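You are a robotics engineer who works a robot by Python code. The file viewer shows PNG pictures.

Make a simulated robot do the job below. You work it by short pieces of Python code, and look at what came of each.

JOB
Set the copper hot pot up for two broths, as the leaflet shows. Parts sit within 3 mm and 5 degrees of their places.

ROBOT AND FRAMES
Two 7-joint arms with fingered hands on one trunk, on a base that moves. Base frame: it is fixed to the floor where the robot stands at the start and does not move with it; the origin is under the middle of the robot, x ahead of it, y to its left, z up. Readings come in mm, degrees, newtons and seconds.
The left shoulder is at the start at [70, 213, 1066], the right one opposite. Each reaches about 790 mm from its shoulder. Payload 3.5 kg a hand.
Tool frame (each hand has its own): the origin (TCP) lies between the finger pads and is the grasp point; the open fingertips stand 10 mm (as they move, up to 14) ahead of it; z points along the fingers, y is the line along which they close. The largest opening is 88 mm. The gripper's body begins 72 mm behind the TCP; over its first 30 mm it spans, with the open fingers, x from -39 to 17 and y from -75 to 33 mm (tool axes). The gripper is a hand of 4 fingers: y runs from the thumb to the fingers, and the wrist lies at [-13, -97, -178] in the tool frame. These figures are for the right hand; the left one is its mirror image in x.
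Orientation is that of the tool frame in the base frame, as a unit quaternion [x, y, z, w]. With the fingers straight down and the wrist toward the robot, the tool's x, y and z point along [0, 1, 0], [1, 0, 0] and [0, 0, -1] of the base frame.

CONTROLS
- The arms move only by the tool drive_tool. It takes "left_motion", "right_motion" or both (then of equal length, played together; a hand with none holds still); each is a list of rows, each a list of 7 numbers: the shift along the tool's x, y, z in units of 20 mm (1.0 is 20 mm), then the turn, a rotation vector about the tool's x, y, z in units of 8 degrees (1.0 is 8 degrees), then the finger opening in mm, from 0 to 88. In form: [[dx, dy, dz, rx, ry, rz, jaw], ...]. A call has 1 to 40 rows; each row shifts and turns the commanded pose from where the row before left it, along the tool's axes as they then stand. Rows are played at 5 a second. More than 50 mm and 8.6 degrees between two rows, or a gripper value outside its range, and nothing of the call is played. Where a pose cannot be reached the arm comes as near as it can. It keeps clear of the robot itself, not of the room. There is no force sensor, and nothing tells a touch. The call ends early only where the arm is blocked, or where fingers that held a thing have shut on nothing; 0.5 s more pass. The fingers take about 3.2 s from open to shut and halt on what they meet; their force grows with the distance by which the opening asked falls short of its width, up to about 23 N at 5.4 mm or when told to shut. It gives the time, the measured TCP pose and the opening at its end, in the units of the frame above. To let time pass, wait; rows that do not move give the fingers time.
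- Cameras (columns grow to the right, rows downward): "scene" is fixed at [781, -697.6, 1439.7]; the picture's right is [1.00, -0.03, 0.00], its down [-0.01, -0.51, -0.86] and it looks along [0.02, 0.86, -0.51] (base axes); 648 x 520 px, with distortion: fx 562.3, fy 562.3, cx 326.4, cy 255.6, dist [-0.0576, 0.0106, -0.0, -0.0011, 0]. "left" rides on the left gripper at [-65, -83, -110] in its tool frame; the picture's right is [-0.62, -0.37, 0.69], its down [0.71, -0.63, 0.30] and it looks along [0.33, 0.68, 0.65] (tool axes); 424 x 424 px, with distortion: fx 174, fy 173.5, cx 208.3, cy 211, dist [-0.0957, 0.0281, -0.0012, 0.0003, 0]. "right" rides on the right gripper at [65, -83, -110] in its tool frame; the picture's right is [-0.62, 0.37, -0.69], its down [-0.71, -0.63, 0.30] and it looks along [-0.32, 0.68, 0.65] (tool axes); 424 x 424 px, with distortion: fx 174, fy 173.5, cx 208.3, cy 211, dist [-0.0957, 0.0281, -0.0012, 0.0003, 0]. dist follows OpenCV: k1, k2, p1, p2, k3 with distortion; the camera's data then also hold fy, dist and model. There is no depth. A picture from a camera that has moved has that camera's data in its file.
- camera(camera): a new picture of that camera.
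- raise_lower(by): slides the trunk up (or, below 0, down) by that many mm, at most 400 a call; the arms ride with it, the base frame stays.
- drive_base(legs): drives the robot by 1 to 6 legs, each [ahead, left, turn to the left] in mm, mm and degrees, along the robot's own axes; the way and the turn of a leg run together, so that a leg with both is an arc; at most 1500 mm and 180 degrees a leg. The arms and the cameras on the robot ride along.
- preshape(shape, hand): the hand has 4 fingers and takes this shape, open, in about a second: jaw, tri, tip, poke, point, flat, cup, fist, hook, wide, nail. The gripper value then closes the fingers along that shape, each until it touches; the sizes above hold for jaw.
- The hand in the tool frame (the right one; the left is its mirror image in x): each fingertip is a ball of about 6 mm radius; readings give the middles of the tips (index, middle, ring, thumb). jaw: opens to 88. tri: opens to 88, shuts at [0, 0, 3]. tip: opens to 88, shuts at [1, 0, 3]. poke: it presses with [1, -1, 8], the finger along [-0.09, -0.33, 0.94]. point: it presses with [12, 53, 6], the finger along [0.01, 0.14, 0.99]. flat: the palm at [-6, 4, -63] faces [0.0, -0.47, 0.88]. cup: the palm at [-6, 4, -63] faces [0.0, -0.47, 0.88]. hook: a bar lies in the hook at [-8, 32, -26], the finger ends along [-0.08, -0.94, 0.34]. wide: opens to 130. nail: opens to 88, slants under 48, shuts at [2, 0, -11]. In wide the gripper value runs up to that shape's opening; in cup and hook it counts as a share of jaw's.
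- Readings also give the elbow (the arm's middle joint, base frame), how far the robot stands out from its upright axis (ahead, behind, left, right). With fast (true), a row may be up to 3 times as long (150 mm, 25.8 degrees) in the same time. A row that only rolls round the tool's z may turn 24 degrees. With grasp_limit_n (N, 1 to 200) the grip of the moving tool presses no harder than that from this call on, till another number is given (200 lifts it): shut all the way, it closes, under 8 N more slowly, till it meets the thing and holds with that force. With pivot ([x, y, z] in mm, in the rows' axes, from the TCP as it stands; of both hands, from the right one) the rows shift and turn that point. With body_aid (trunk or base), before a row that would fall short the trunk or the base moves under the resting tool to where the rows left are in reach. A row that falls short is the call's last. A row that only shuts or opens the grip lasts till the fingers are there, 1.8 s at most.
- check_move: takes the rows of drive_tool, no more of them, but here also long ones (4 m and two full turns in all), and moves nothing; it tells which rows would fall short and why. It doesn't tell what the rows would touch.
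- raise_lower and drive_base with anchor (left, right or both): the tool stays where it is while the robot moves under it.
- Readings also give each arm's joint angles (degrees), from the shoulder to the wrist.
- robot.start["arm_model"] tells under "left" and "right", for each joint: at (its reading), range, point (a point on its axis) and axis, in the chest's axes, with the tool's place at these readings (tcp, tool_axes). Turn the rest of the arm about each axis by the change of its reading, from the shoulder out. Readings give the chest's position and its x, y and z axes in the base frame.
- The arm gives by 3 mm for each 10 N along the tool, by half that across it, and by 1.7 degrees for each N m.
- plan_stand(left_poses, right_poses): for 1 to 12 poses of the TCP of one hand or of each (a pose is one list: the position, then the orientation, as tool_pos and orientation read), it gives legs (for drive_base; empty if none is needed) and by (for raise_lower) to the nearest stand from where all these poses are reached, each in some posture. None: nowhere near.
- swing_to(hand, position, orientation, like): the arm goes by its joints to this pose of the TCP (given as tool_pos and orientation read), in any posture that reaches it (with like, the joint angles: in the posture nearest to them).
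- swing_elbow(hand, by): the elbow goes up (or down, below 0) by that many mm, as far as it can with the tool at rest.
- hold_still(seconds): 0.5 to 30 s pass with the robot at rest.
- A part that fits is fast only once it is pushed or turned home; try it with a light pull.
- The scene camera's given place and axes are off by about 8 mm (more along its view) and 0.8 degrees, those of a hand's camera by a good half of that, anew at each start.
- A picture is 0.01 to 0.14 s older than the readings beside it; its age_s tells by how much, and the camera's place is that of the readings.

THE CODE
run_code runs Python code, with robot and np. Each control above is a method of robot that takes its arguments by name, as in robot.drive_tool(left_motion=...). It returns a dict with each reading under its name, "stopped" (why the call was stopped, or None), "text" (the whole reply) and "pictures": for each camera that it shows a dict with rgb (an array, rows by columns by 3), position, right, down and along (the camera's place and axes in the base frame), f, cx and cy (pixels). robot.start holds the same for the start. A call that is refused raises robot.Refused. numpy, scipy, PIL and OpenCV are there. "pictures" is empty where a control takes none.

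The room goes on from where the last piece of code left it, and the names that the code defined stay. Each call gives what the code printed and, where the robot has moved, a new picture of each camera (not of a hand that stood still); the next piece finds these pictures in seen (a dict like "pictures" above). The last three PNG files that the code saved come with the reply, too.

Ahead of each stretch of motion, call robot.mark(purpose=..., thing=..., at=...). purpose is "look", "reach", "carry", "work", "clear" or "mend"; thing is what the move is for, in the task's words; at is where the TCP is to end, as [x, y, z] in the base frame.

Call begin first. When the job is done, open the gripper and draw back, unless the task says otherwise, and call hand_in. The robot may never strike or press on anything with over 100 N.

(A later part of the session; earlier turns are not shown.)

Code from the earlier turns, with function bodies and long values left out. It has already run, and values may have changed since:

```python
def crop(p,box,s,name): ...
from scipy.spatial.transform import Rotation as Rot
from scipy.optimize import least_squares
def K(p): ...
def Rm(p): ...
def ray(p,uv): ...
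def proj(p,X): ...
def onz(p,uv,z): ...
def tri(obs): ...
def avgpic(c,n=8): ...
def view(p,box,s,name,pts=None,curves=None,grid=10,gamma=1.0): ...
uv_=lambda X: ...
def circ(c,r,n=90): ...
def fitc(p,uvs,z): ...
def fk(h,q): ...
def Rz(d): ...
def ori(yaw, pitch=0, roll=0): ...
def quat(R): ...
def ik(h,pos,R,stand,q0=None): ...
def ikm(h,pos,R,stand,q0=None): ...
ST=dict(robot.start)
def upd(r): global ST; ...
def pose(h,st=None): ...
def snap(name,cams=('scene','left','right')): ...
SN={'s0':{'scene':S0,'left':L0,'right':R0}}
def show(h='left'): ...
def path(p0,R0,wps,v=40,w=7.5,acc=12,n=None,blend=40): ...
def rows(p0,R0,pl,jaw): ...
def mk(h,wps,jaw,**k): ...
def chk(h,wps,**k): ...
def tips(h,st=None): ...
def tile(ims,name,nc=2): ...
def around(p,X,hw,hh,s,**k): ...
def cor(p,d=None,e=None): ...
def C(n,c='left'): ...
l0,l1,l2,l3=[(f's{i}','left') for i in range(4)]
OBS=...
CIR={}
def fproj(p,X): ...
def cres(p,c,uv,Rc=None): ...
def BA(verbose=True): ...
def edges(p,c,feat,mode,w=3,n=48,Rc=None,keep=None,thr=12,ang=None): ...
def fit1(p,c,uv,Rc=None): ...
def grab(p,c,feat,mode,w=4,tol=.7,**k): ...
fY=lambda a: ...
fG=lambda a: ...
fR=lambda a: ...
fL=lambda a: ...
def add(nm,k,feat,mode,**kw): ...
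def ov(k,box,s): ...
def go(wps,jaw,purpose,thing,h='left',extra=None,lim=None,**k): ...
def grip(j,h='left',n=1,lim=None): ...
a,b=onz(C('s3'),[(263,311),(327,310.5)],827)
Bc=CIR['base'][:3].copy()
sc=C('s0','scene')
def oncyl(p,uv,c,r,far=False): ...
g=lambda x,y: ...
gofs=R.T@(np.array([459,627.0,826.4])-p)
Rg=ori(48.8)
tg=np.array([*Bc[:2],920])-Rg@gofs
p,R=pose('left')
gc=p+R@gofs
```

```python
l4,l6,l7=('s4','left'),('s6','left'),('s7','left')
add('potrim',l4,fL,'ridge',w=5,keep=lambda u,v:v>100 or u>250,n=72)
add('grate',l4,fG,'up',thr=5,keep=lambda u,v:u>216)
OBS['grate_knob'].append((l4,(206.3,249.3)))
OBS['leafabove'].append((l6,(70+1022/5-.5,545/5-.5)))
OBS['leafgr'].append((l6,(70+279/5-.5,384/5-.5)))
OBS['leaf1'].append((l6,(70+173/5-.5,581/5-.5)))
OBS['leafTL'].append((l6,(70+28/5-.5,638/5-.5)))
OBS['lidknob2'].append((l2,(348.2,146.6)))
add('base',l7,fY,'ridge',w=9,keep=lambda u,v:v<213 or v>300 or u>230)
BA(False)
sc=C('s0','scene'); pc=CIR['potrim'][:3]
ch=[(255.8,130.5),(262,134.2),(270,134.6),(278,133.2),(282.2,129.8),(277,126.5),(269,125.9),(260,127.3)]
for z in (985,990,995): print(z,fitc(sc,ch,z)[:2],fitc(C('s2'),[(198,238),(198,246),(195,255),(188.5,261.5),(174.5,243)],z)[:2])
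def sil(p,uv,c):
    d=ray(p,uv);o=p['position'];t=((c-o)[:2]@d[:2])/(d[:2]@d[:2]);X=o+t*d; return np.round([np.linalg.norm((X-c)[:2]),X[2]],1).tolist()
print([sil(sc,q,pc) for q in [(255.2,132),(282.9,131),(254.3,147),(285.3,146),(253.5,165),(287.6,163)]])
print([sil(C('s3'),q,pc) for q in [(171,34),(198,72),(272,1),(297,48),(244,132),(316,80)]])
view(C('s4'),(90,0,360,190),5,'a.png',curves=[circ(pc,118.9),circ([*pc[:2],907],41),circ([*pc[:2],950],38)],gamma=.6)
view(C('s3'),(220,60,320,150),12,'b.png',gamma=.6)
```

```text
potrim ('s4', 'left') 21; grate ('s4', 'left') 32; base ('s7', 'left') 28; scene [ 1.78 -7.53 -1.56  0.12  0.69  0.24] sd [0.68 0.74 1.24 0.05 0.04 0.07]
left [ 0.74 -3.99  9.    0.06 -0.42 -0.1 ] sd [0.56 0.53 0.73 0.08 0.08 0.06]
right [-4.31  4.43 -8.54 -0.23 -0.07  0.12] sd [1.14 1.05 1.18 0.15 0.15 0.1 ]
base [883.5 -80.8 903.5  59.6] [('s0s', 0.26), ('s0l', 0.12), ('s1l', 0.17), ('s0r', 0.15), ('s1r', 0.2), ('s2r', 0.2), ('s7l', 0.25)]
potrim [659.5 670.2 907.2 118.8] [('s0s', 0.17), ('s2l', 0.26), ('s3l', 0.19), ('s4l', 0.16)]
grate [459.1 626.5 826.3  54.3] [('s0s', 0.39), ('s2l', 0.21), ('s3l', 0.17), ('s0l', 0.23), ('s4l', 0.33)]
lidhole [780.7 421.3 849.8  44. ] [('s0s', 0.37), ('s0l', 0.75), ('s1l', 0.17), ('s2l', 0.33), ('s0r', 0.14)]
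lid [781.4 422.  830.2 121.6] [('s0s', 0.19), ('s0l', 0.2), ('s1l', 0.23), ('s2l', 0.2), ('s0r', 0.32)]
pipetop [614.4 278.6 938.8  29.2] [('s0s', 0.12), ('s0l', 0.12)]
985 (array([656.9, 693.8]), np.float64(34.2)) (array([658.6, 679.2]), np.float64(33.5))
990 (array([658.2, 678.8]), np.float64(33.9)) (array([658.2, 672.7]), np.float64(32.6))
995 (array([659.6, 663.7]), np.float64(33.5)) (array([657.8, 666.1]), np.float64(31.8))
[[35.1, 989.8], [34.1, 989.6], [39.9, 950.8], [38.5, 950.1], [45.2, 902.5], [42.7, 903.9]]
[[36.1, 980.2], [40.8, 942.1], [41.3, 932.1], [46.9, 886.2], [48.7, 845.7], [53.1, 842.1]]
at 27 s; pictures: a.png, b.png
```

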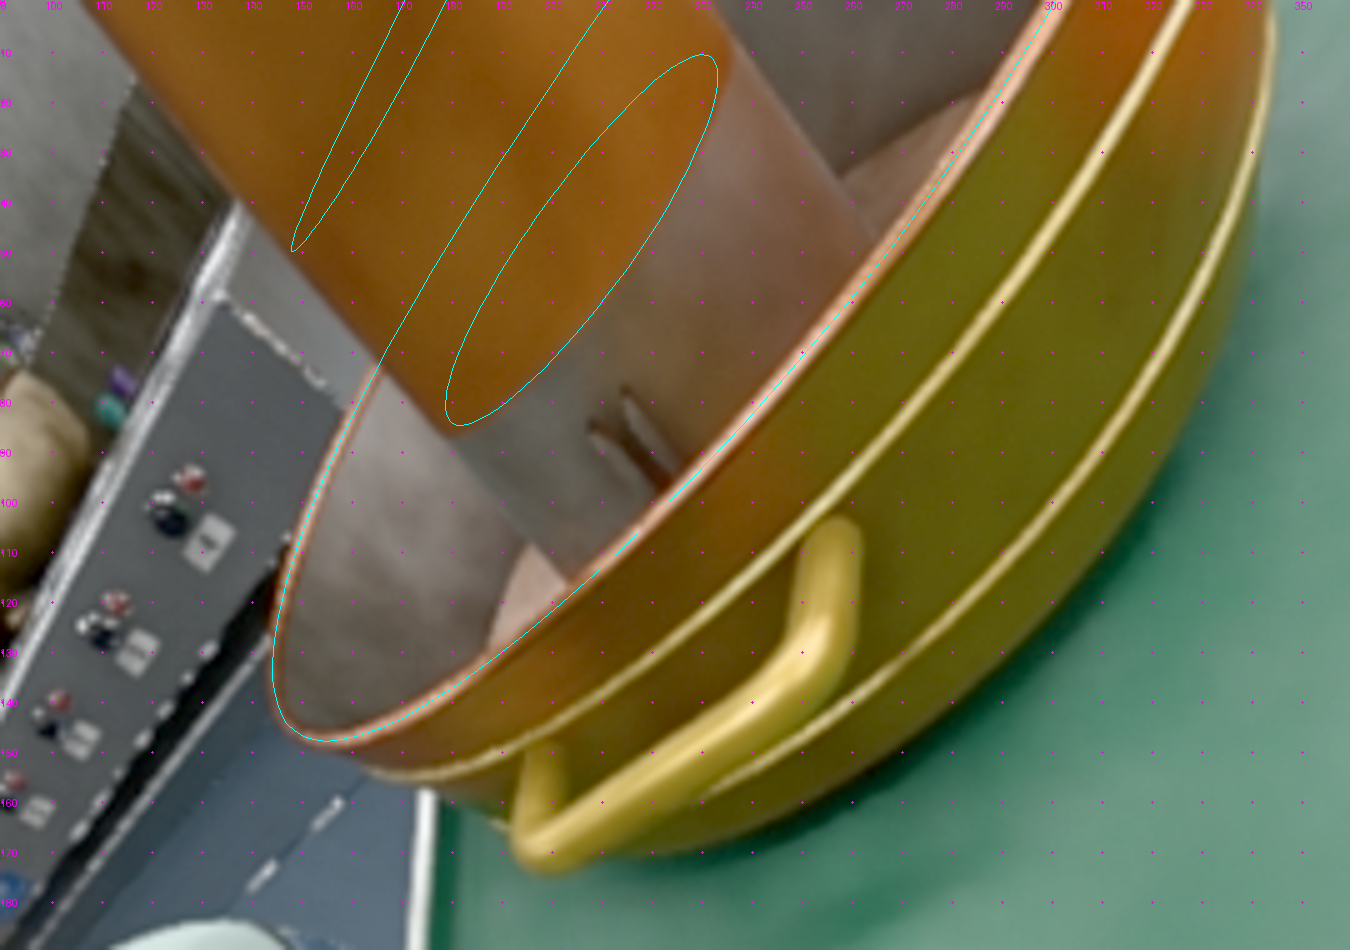

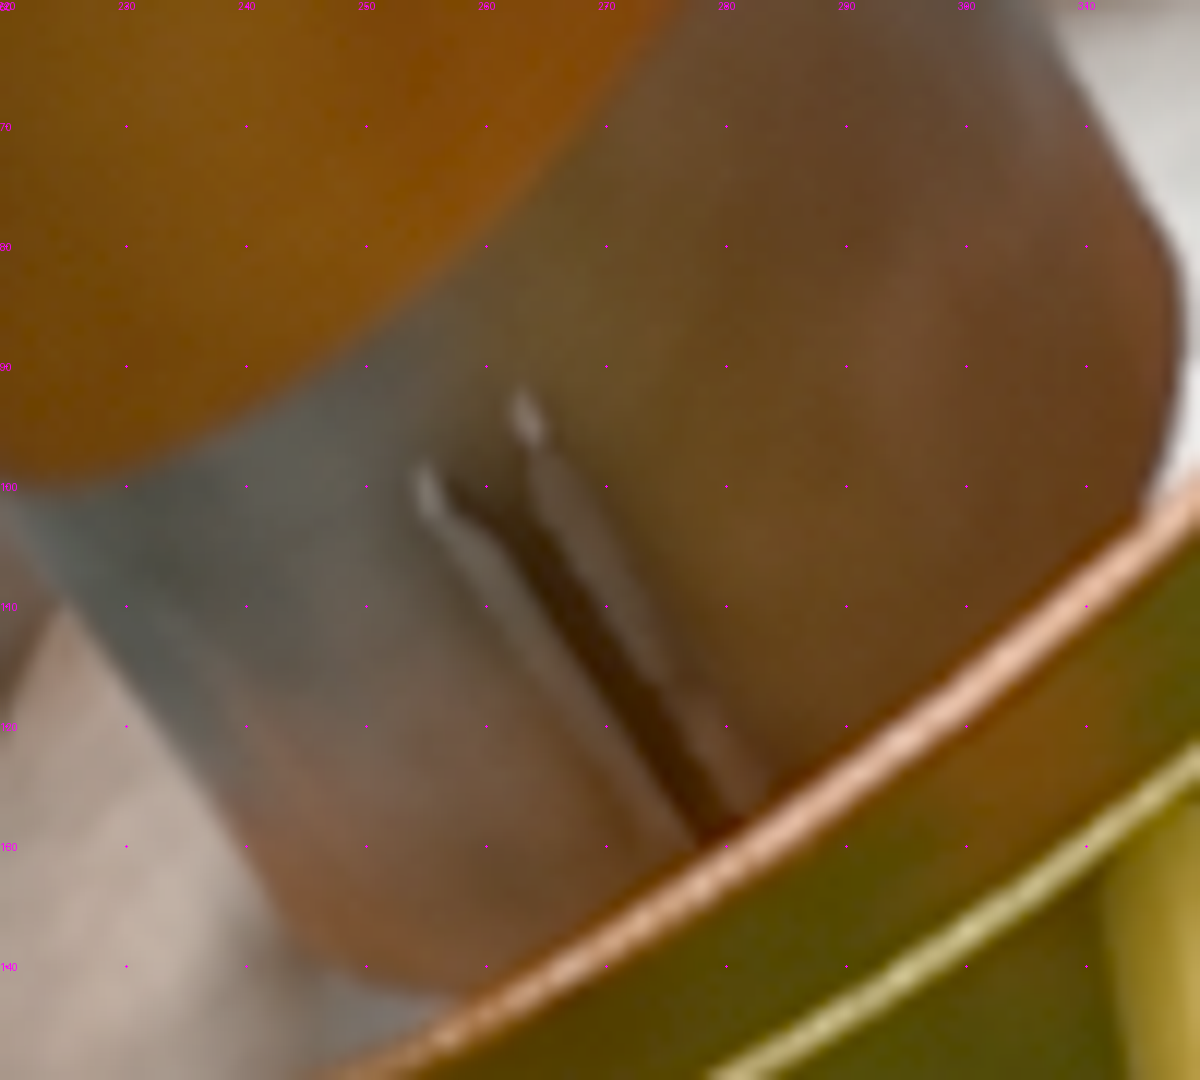

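```python
p,R=pose('left')
robot.mark(purpose='clear',thing='grate',at=p.tolist())
grip(36)
snap('s8')
Rp=ori(62); pg=np.array([659.3,670.2,975])-Rp@[4.5,0,0]
go([(p+[0,0,85],R),([850,280,1055],ori(52)),(pg+[0,0,80],Rp),(pg+[0,0,40],Rp)],88,'reach','pot',v=42,acc=12,blend=45)
snap('s9')
tile([around(C('s9'),[659.3,670.2,960],110,110,3.2,curves=[circ([659.3,670.2,992.5],33.3),circ(pc,118.8)],gamma=.7)]+[around(C('s9',c),gc,hw,hw,s,curves=[circ(gc,54.3),circ(Bc,59.6)],gamma=.7,pts=[gc+[0,0,39.6]]) for c,hw,s in (('scene',60,6),('right',50,7))],'a.png')
```

```text
left [885.8 -83.  922.7] yaw,pitch,roll [48.78  0.19 -0.17] w 36.2 q [113.2, -14.2, 4.4, 77.7, 41.0, -27.1, 68.1] t 28.1
[[-5.7, 23.9, 3.5], [9.8, 24.9, 4.0], [22.6, 23.2, -0.1], [-0.1, -25.4, 1.9]]
left [ 663.7  669.8 1017.6] yaw,pitch,roll [61.87 -0.28  0.17] w 81.0 q [152.8, 60.6, -103.6, 71.0, -36.1, -5.3, 22.7] t 33.9
["left joints allow a turn about the tool's z of: [30.0, -90.0]"]
at 34 s; pictures: scene, left, a.png
```

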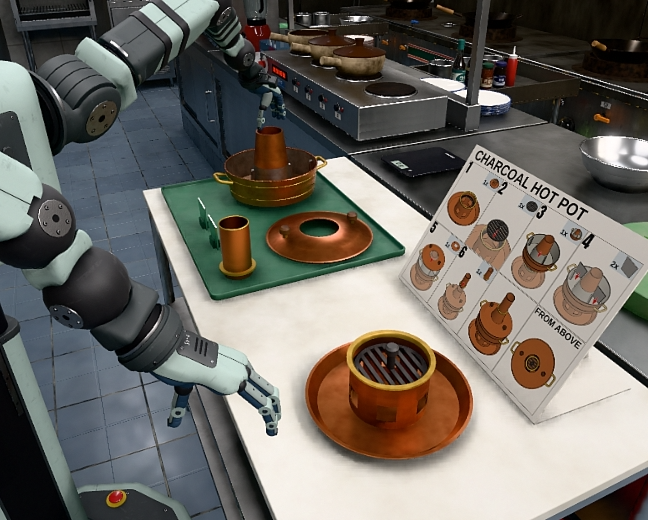

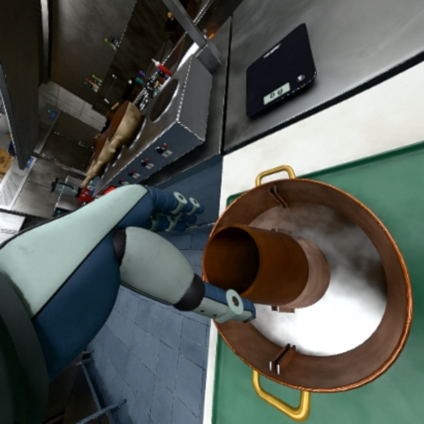

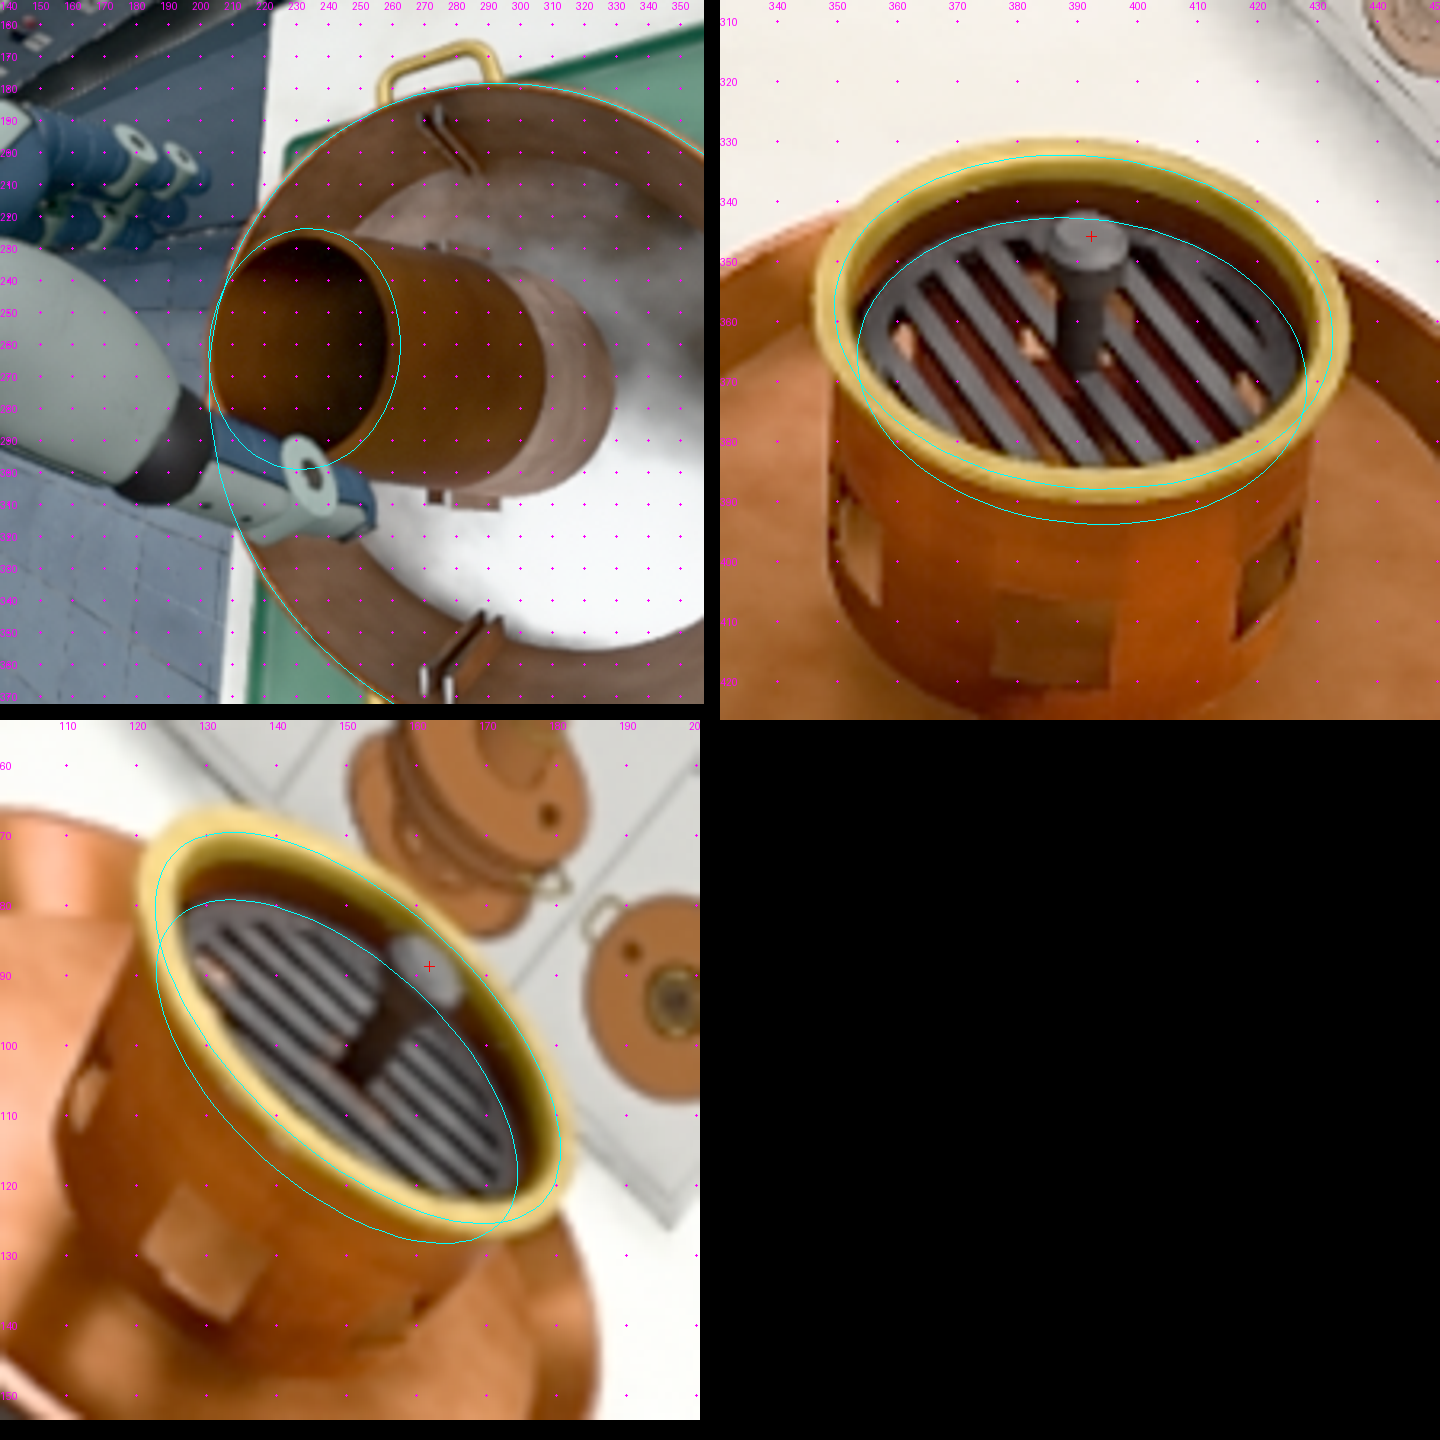

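```python
print(ST['left_fingertips'],ST['chest position'])
L9=C('s9')
tile([view(C('s1'),(140,170,270,330),5,None),view(L9,(140,170,270,330),5,None,pts=tips('left'))],'a.png')
tile([view(L9,(245,155,315,245),10,None,gamma=.6),view(L9,(245,295,315,424),10,None,gamma=.6)],'b.png')
```

```text
[[-4.4, 49.6, 2.3], [9.6, 49.4, 3.9], [22.6, 50.6, 1.1], [-1.1, -49.5, 0.6]] [270.2, -39.1, 1225.5]
at 34 s; pictures: a.png, b.png
```

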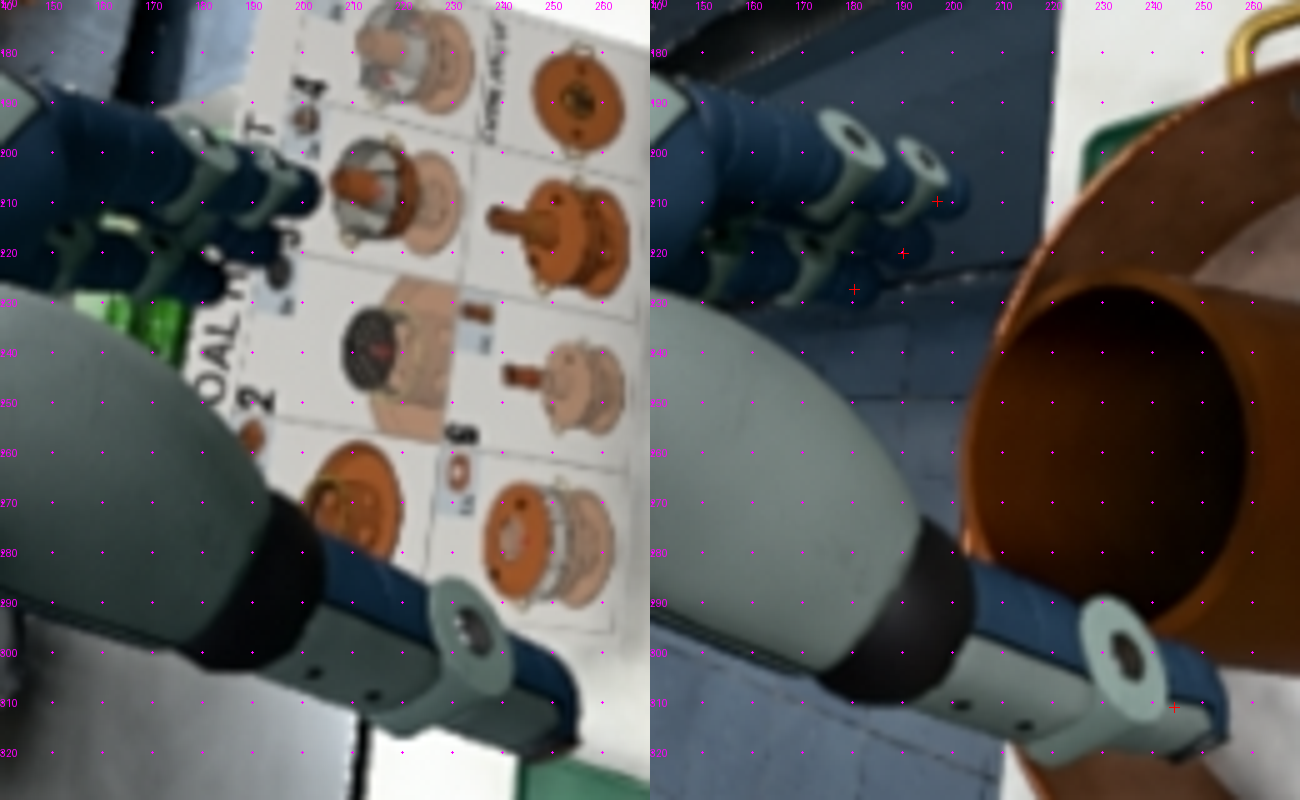

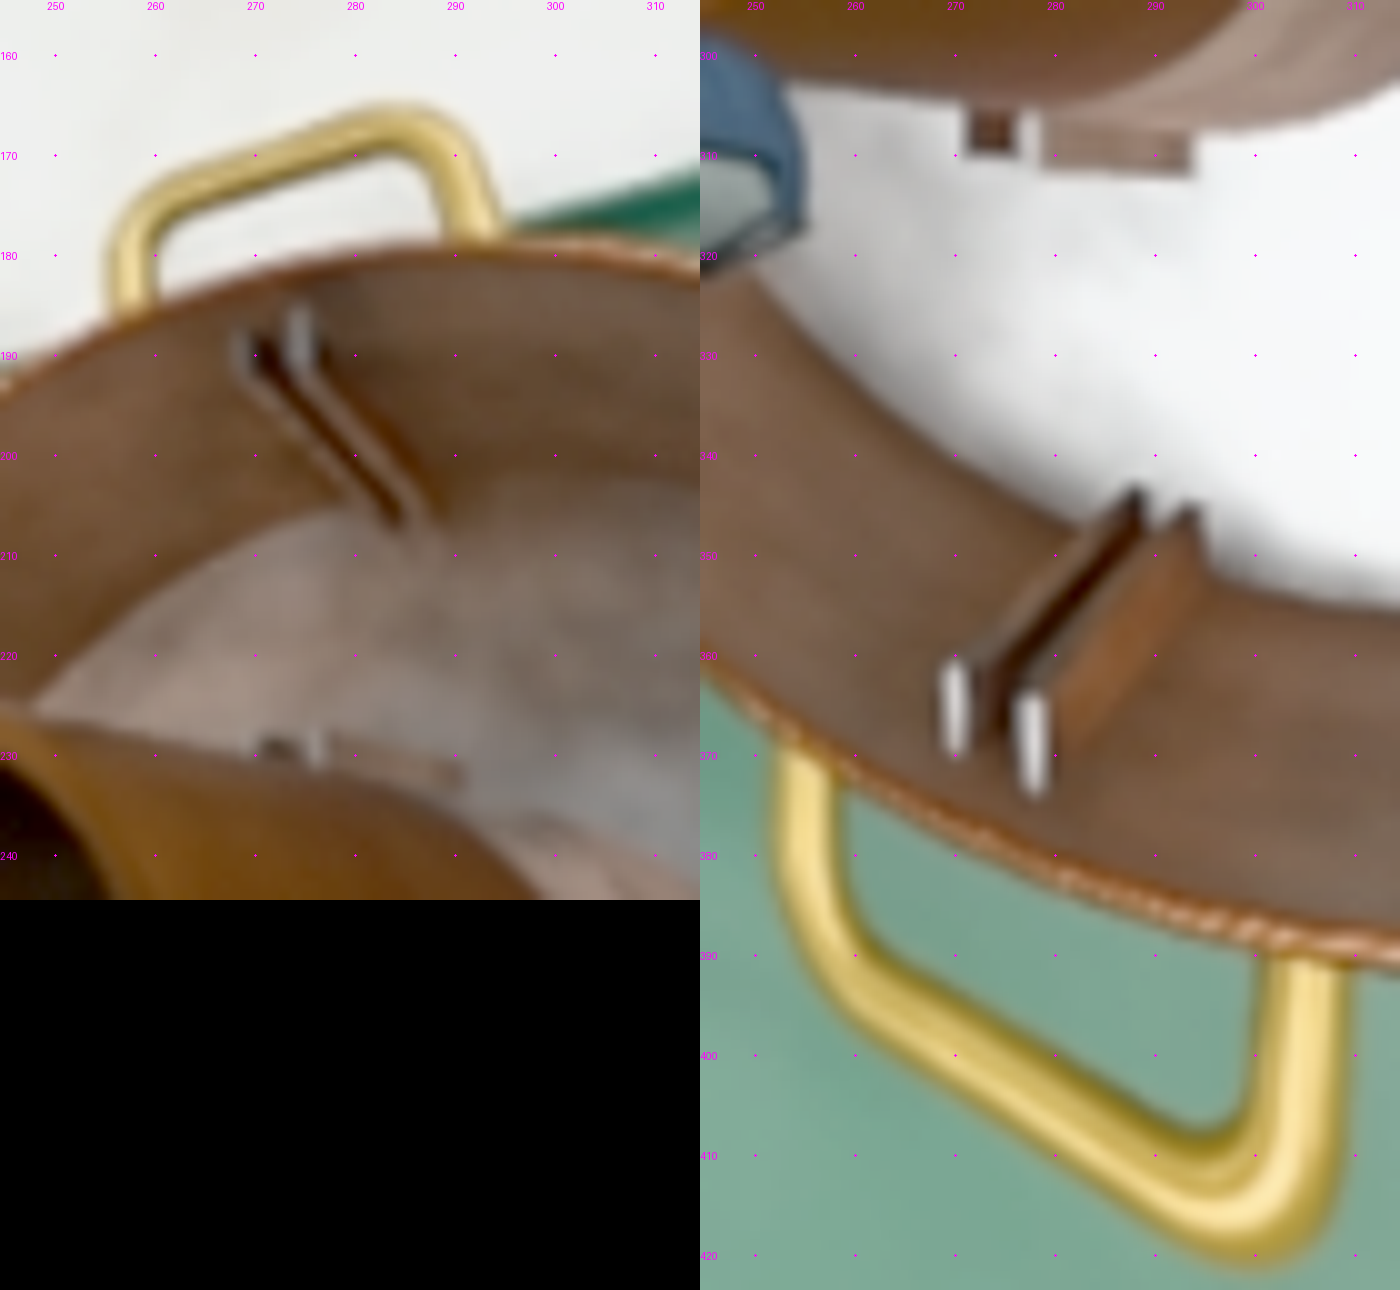

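```python
l9=('s9','left')
add('potrim',l9,lambda a:a[...,0]-a[...,2]*.7,'ridge',w=3,thr=8,keep=lambda u,v:u>222,n=72)
CIR['chim']=np.array([659.3,670.2,992.5,31.5])
add('chim',l9,lambda a:a[...,0],'up',w=5,thr=4,keep=lambda u,v:u>213 and not(v>280 and u<243))
BA(False)
L9=C('s9'); pc=CIR['potrim'][:3].copy(); sc=C('s0','scene')
print(tri([(L9,(273.7,308)),(C('s3'),(259.3,97.5)),(C('s4'),(211.8,83.7))]), tri([(L9,(271.7,189.5)),(sc,(310,159.7))]))
for q in [(269,190.5),(274.4,188.5),(270,365),(277.7,368.7),(270,360),(270,370),(273.7,310.3)]:
    X=onz(L9,q,890)-pc; print(q,uv_(X))
for q in [(272,171),(277,403.5)]: print(uv_(onz(L9,q,892)-pc))
print([fitc(L9,[(250,223),(275,206),(305,202),(255,331),(280,347),(310,355)],z)[:2] for z in (835,840,845)])
```

```text
potrim ('s9', 'left') 40; chim ('s9', 'left') 23; scene [ 1.78 -7.58 -1.49  0.12  0.69  0.24] sd [0.67 0.74 1.24 0.05 0.04 0.07]
left [ 0.65 -3.99  9.01  0.06 -0.43 -0.11] sd [0.55 0.53 0.72 0.08 0.08 0.06]
right [-4.31  4.41 -8.56 -0.23 -0.07  0.12] sd [1.14 1.05 1.17 0.15 0.15 0.1 ]
base [883.5 -80.8 903.5  59.6] [('s0s', 0.26), ('s0l', 0.12), ('s1l', 0.17), ('s0r', 0.15), ('s1r', 0.2), ('s2r', 0.2), ('s7l', 0.25)]
potrim [659.4 670.2 907.1 118.7] [('s0s', 0.16), ('s2l', 0.25), ('s3l', 0.2), ('s4l', 0.17), ('s9l', 0.11)]
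grate [459.1 626.5 826.2  54.3] [('s0s', 0.39), ('s2l', 0.21), ('s3l', 0.17), ('s0l', 0.23), ('s4l', 0.33)]
lidhole [780.7 421.3 849.7  44. ] [('s0s', 0.37), ('s0l', 0.75), ('s1l', 0.17), ('s2l', 0.33), ('s0r', 0.14)]
lid [781.4 422.  830.2 121.6] [('s0s', 0.19), ('s0l', 0.2), ('s1l', 0.23), ('s2l', 0.2), ('s0r', 0.32)]
pipetop [614.4 278.7 938.7  29.2] [('s0s', 0.12), ('s0l', 0.12)]
chim [657.4 675.9 986.3  32.5] [('s9l', 0.08)]
(array([613.69505552, 651.00612308, 894.96830016]), [array([ 0.5, -0.1]), array([-0.1,  1.3]), array([-0.6, -1.1])]) (array([760.3601406 , 713.78380774, 896.78873534]), [array([0. , 0.7]), array([ 0.4, -0.2])])
(269, 190.5) [114.3   7.6 -17.1]
(274.4, 188.5) [115.4  -1.3 -17.1]
(270, 365) [-114.9    7.8  -17.1]
(277.7, 368.7) [-115.2   -1.5  -17.1]
(270, 360) [-109.7    7.8  -17.1]
(270, 370) [-120.     7.8  -17.1]
(273.7, 310.3) [-53.3   3.3 -17.1]
[146.    0.4 -15.1]
[-146.7   -0.7  -15.1]
[(array([657.1, 673.3]), np.float64(111.9)), (array([657.7, 671.6]), np.float64(109.9)), (array([658.2, 669.9]), np.float64(108.0))]
at 34 s; pictures: none, as the robot has not moved
```

```python
pg=np.array([659.4,670.2,975])-Rp@[4.5,0,0]
go([(pg,Rp)],88,'reach','pot',v=16,acc=6)
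grip(0,lim=200)
snap('s10',('scene','left'))
p,R=pose('left'); pofs=R.T@(pc-p); pR=R.T
around(C('s10'),[659.3,670.2,975],90,90,5,curves=[circ([659.4,670.2,992.5],33.3),circ(pc,118.7)],gamma=.7,pts=tips('left')).save('a.png')
```

```text
left [663.8 665.9 972.9] yaw,pitch,roll [61.98  0.25 -0.06] w 81.0 q [150.4, 64.5, -97.7, 71.9, -31.6, -0.6, 20.6] t 38.6
["left joints allow a turn about the tool's z of: [30.0, -90.0]"]
left [664.6 664.9 972.9] yaw,pitch,roll [61.87  0.14 -0.08] w 65.1 q [150.5, 64.6, -97.7, 71.6, -31.8, -0.9, 20.7] t 40.1
[[-4.7, 39.0, 3.6], [10.1, 40.4, 3.5], [23.4, 37.3, -0.3], [-1.1, -38.6, 2.7]]
at 40 s; pictures: scene, left, a.png
```

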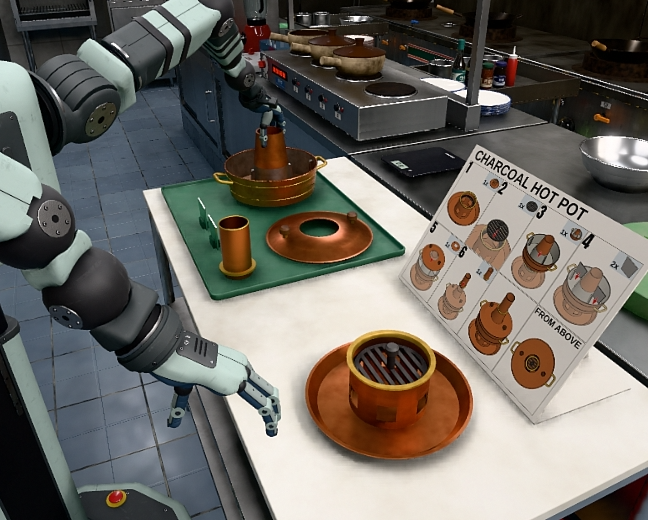

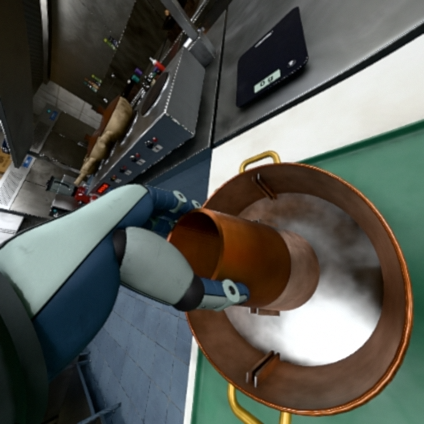

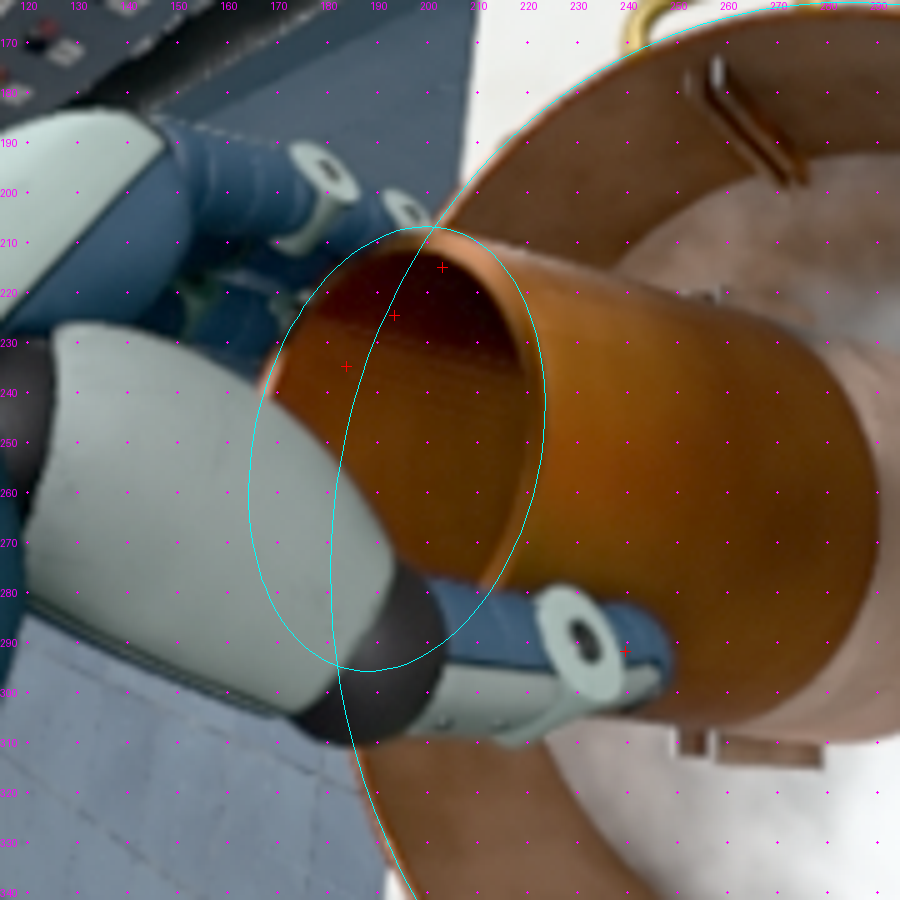

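```python
p,R=pose('left')
go([(p+[0,0,30],R)],0,'carry','pot',v=12,acc=4)
snap('s11',('scene','left')); print(ST['left_fingertips'])
def tcirc(c,r,Rc,n=90): return circ([0,0,0],r,n)@Rc.T+c
def fitring(name,c,r,specs,Rc=np.eye(3),w=5,pr=True):
    x=np.r_[c,Rot.align_vectors([Rc[:,2]],[[0,0,1]])[0].as_rotvec(degrees=True)[:2]]; x00=x.copy()
    RR=lambda x:Rot.from_rotvec([x[3],x[4],0],degrees=True).as_matrix()
    for ww in (w,w,min(w,3.5)):
        ob=[(C(name,cam),edges(C(name,cam),np.r_[x[:3],r],ft,mode,ww*kw.get('ws',1),Rc=RR(x),**{a:b for a,b in kw.items() if a!='ws'})) for cam,ft,mode,kw in specs]
        ob=[o for o in ob if len(o[1])]
        s=least_squares(lambda x:np.concatenate([cres(p,np.r_[x[:3],r],uv,RR(x)) for p,uv in ob]+[(x-x00)*0.01]),x,loss='cauchy',f_scale=.4); x=s.x
    if pr: print('ring',x.round(2),[len(o[1]) for o in ob],'med res',np.median(np.abs(s.fun[:-5])).round(2))
    return x[:3],RR(x)
fC=lambda a:a[...,0]-a[...,2]*.7
for n in ('s10','s11'):
    p,R=pose('left',SN[n]['left']['st']); c,Rc=fitring(n,p+R@pofs,118.7,[('left',fC,'ridge',dict(thr=8,n=72,keep=lambda u,v:u>222 or v>330))]); print(R.T@(c-p),pofs)
tile([view(C('s11'),(150,140,424,424),2.5,None,curves=[tcirc(c,118.7,Rc)],grid=20),around(C('s11','scene'),c,70,70,5,curves=[tcirc(c,118.7,Rc)],gamma=.7)],'a.png')
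```

```text
STOPPED stopped in row 6 (left hand): the held thing left the tool; the commanded pose is now the measured one
left [ 663.   668.2 1002.8] yaw,pitch,roll [61.98  0.14 -0.08] w 20.3 q [151.6, 61.3, -101.7, 72.7, -34.7, -2.5, 21.8] t 41.9
["left joints allow a turn about the tool's z of: [30.0, -90.0]", 'stopped in row 6 (left hand): the held thing left the tool; the commanded pose is now the measured one']
[[-5.2, 10.2, 1.0], [9.4, 15.7, 0.7], [23.8, 26.0, -0.5], [-1.3, 2.8, -4.3]]
ring [658.25 669.03 907.04   1.02  -0.13] [41] med res 0.12
[ 7.64609963  0.48742001 65.85095011] [ 7.14018726  2.03267899 65.79038246]
ring [657.48 673.29 937.22  -0.19   0.4 ] [1] med res 0.0
[ 7.35829831  1.74314195 65.57370067] [ 7.14018726  2.03267899 65.79038246]
at 42 s; pictures: scene, left, a.png
```

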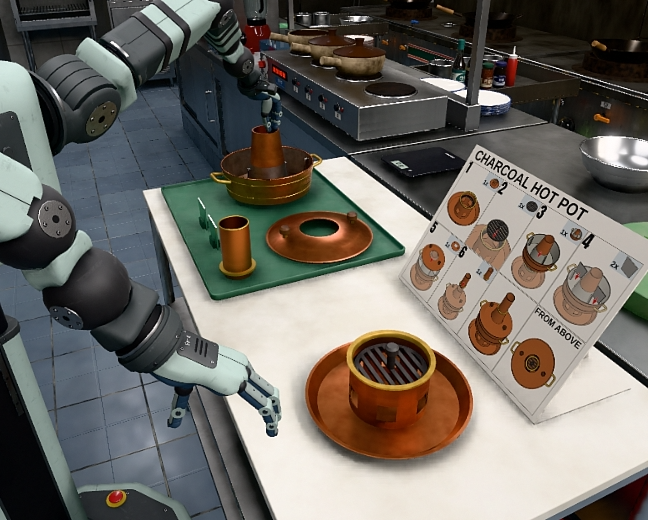

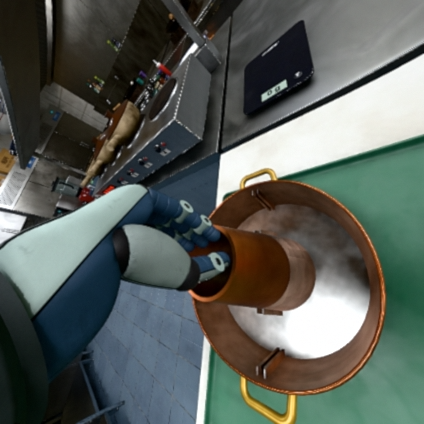

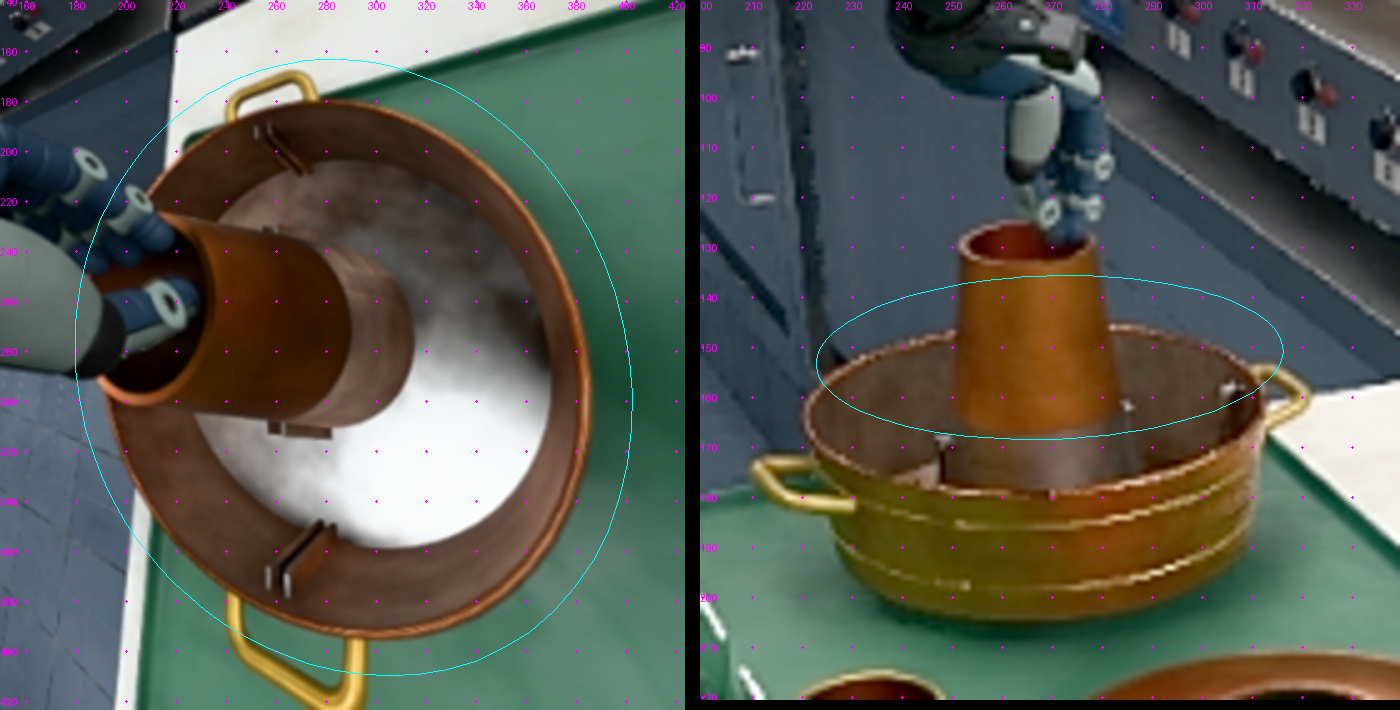

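```python
L11=C('s11');S11=C('s11','scene')
print(fitc(L11,[(280,180),(350,215),(385,305),(360,370),(300,393),(240,375),(196,320)],907.1))
c0=fitc(L11,[(280,180),(350,215),(385,305),(360,370),(300,393),(240,375),(196,320)],907.1)[0]
pc,Rc=fitring('s11',np.r_[c0,907.1],118.7,[('left',fC,'ridge',dict(thr=8,n=72,keep=lambda u,v:u>222 or v>330)),('scene',fL,'ridge',dict(ws=.5,keep=lambda u,v:not(248<u<284 and v<160) and u<310))],w=4)
print(uv_(pc))
for q in [(254.8,191.5),(260.3,371)]: print(uv_(onz(L11,q,896)-pc))
def intool(p,uv,x,h='left'):
    t,R=pose(h,p['st']); o=R.T@(p['position']-t); d=R.T@ray(p,uv); return (o+d*(x-o[0])/d[0]).round(1)
for n,dip,pip,ip,mcp in [('s5',(207.5,221),(187,206.5),(219,264.5),(186,275)),('s4',(200,210),(181.5,198.5),(226,280),(186,283)),('s9',(194.3,201.3),(180,196.8),(234.3,300.5),(186,289))]:
    p=C(n); print(n,p['st']['left_fingertips'],'DIP',intool(p,dip,-12),'PIP',intool(p,pip,-13),'IP',intool(p,ip,-8),'MCP',intool(p,mcp,0))
print([uv_(onz(C('s9'),q,893)-CIR['potrim'][:3]) for q in [(280,399.8),(277,408.3),(258.5,378),(251.3,378),(300,397),(309.5,397)]])
view(C('s7','right'),(125,0,260,115),9,'a.png',gamma=.6,pts=tips('left',SN['s7']['left']['st']))
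view(C('s7','scene'),(100,300,300,450),6,'b.png',gamma=.7,pts=tips('right'))
view(C('s4'),(130,90,290,185),8,'c.png',gamma=.6)
```

```text
(array([647.8, 680.8]), np.float64(120.2), array([-0.4, -0.6,  1.3,  0.9, -1.3, -1. ,  1.1]))
ring [649.04 679.04 906.6    0.01   0.07] [41, 26] med res 0.13
[864.7 366.9 906.6]
[112.1   6.6 -10.6]
[-111.2   -5.9  -10.6]
s5 [[-5.3, 10.4, 3.2], [9.6, 12.3, 2.8], [22.9, 5.6, -0.1], [-0.4, -14.1, 2.2]] DIP [-12.   20.5  -4.5] PIP [-13.   28.9 -24.8] IP [ -8.  -22.3 -12.9] MCP [  0.  -26.7 -37. ]
s4 [[-4.6, 27.7, 2.8], [9.3, 26.0, 2.7], [22.2, 27.9, -0.3], [-0.8, -26.8, 1.7]] DIP [-12.   32.4  -8.6] PIP [-13.   36.6 -28.6] IP [ -8.  -35.  -15.3] MCP [  0.  -32.7 -40.1]
s9 [[-4.4, 49.6, 2.3], [9.6, 49.4, 3.9], [22.6, 50.6, 1.1], [-1.1, -49.5, 0.6]] DIP [-12.   48.6  -8.3] PIP [-13.   42.6 -28. ] IP [ -8.  -45.4 -15.4] MCP [  0.  -33.3 -40.3]
[array([-141.3,   -4.5,  -14.1]), array([-150.1,   -0.9,  -14.1]), array([-132.3,   20.9,  -14.1]), array([-136.2,   30.5,  -14.1]), array([-129.3,  -25.2,  -14.1]), array([-125.1,  -34. ,  -14.1])]
at 42 s; pictures: a.png, b.png, c.png
```

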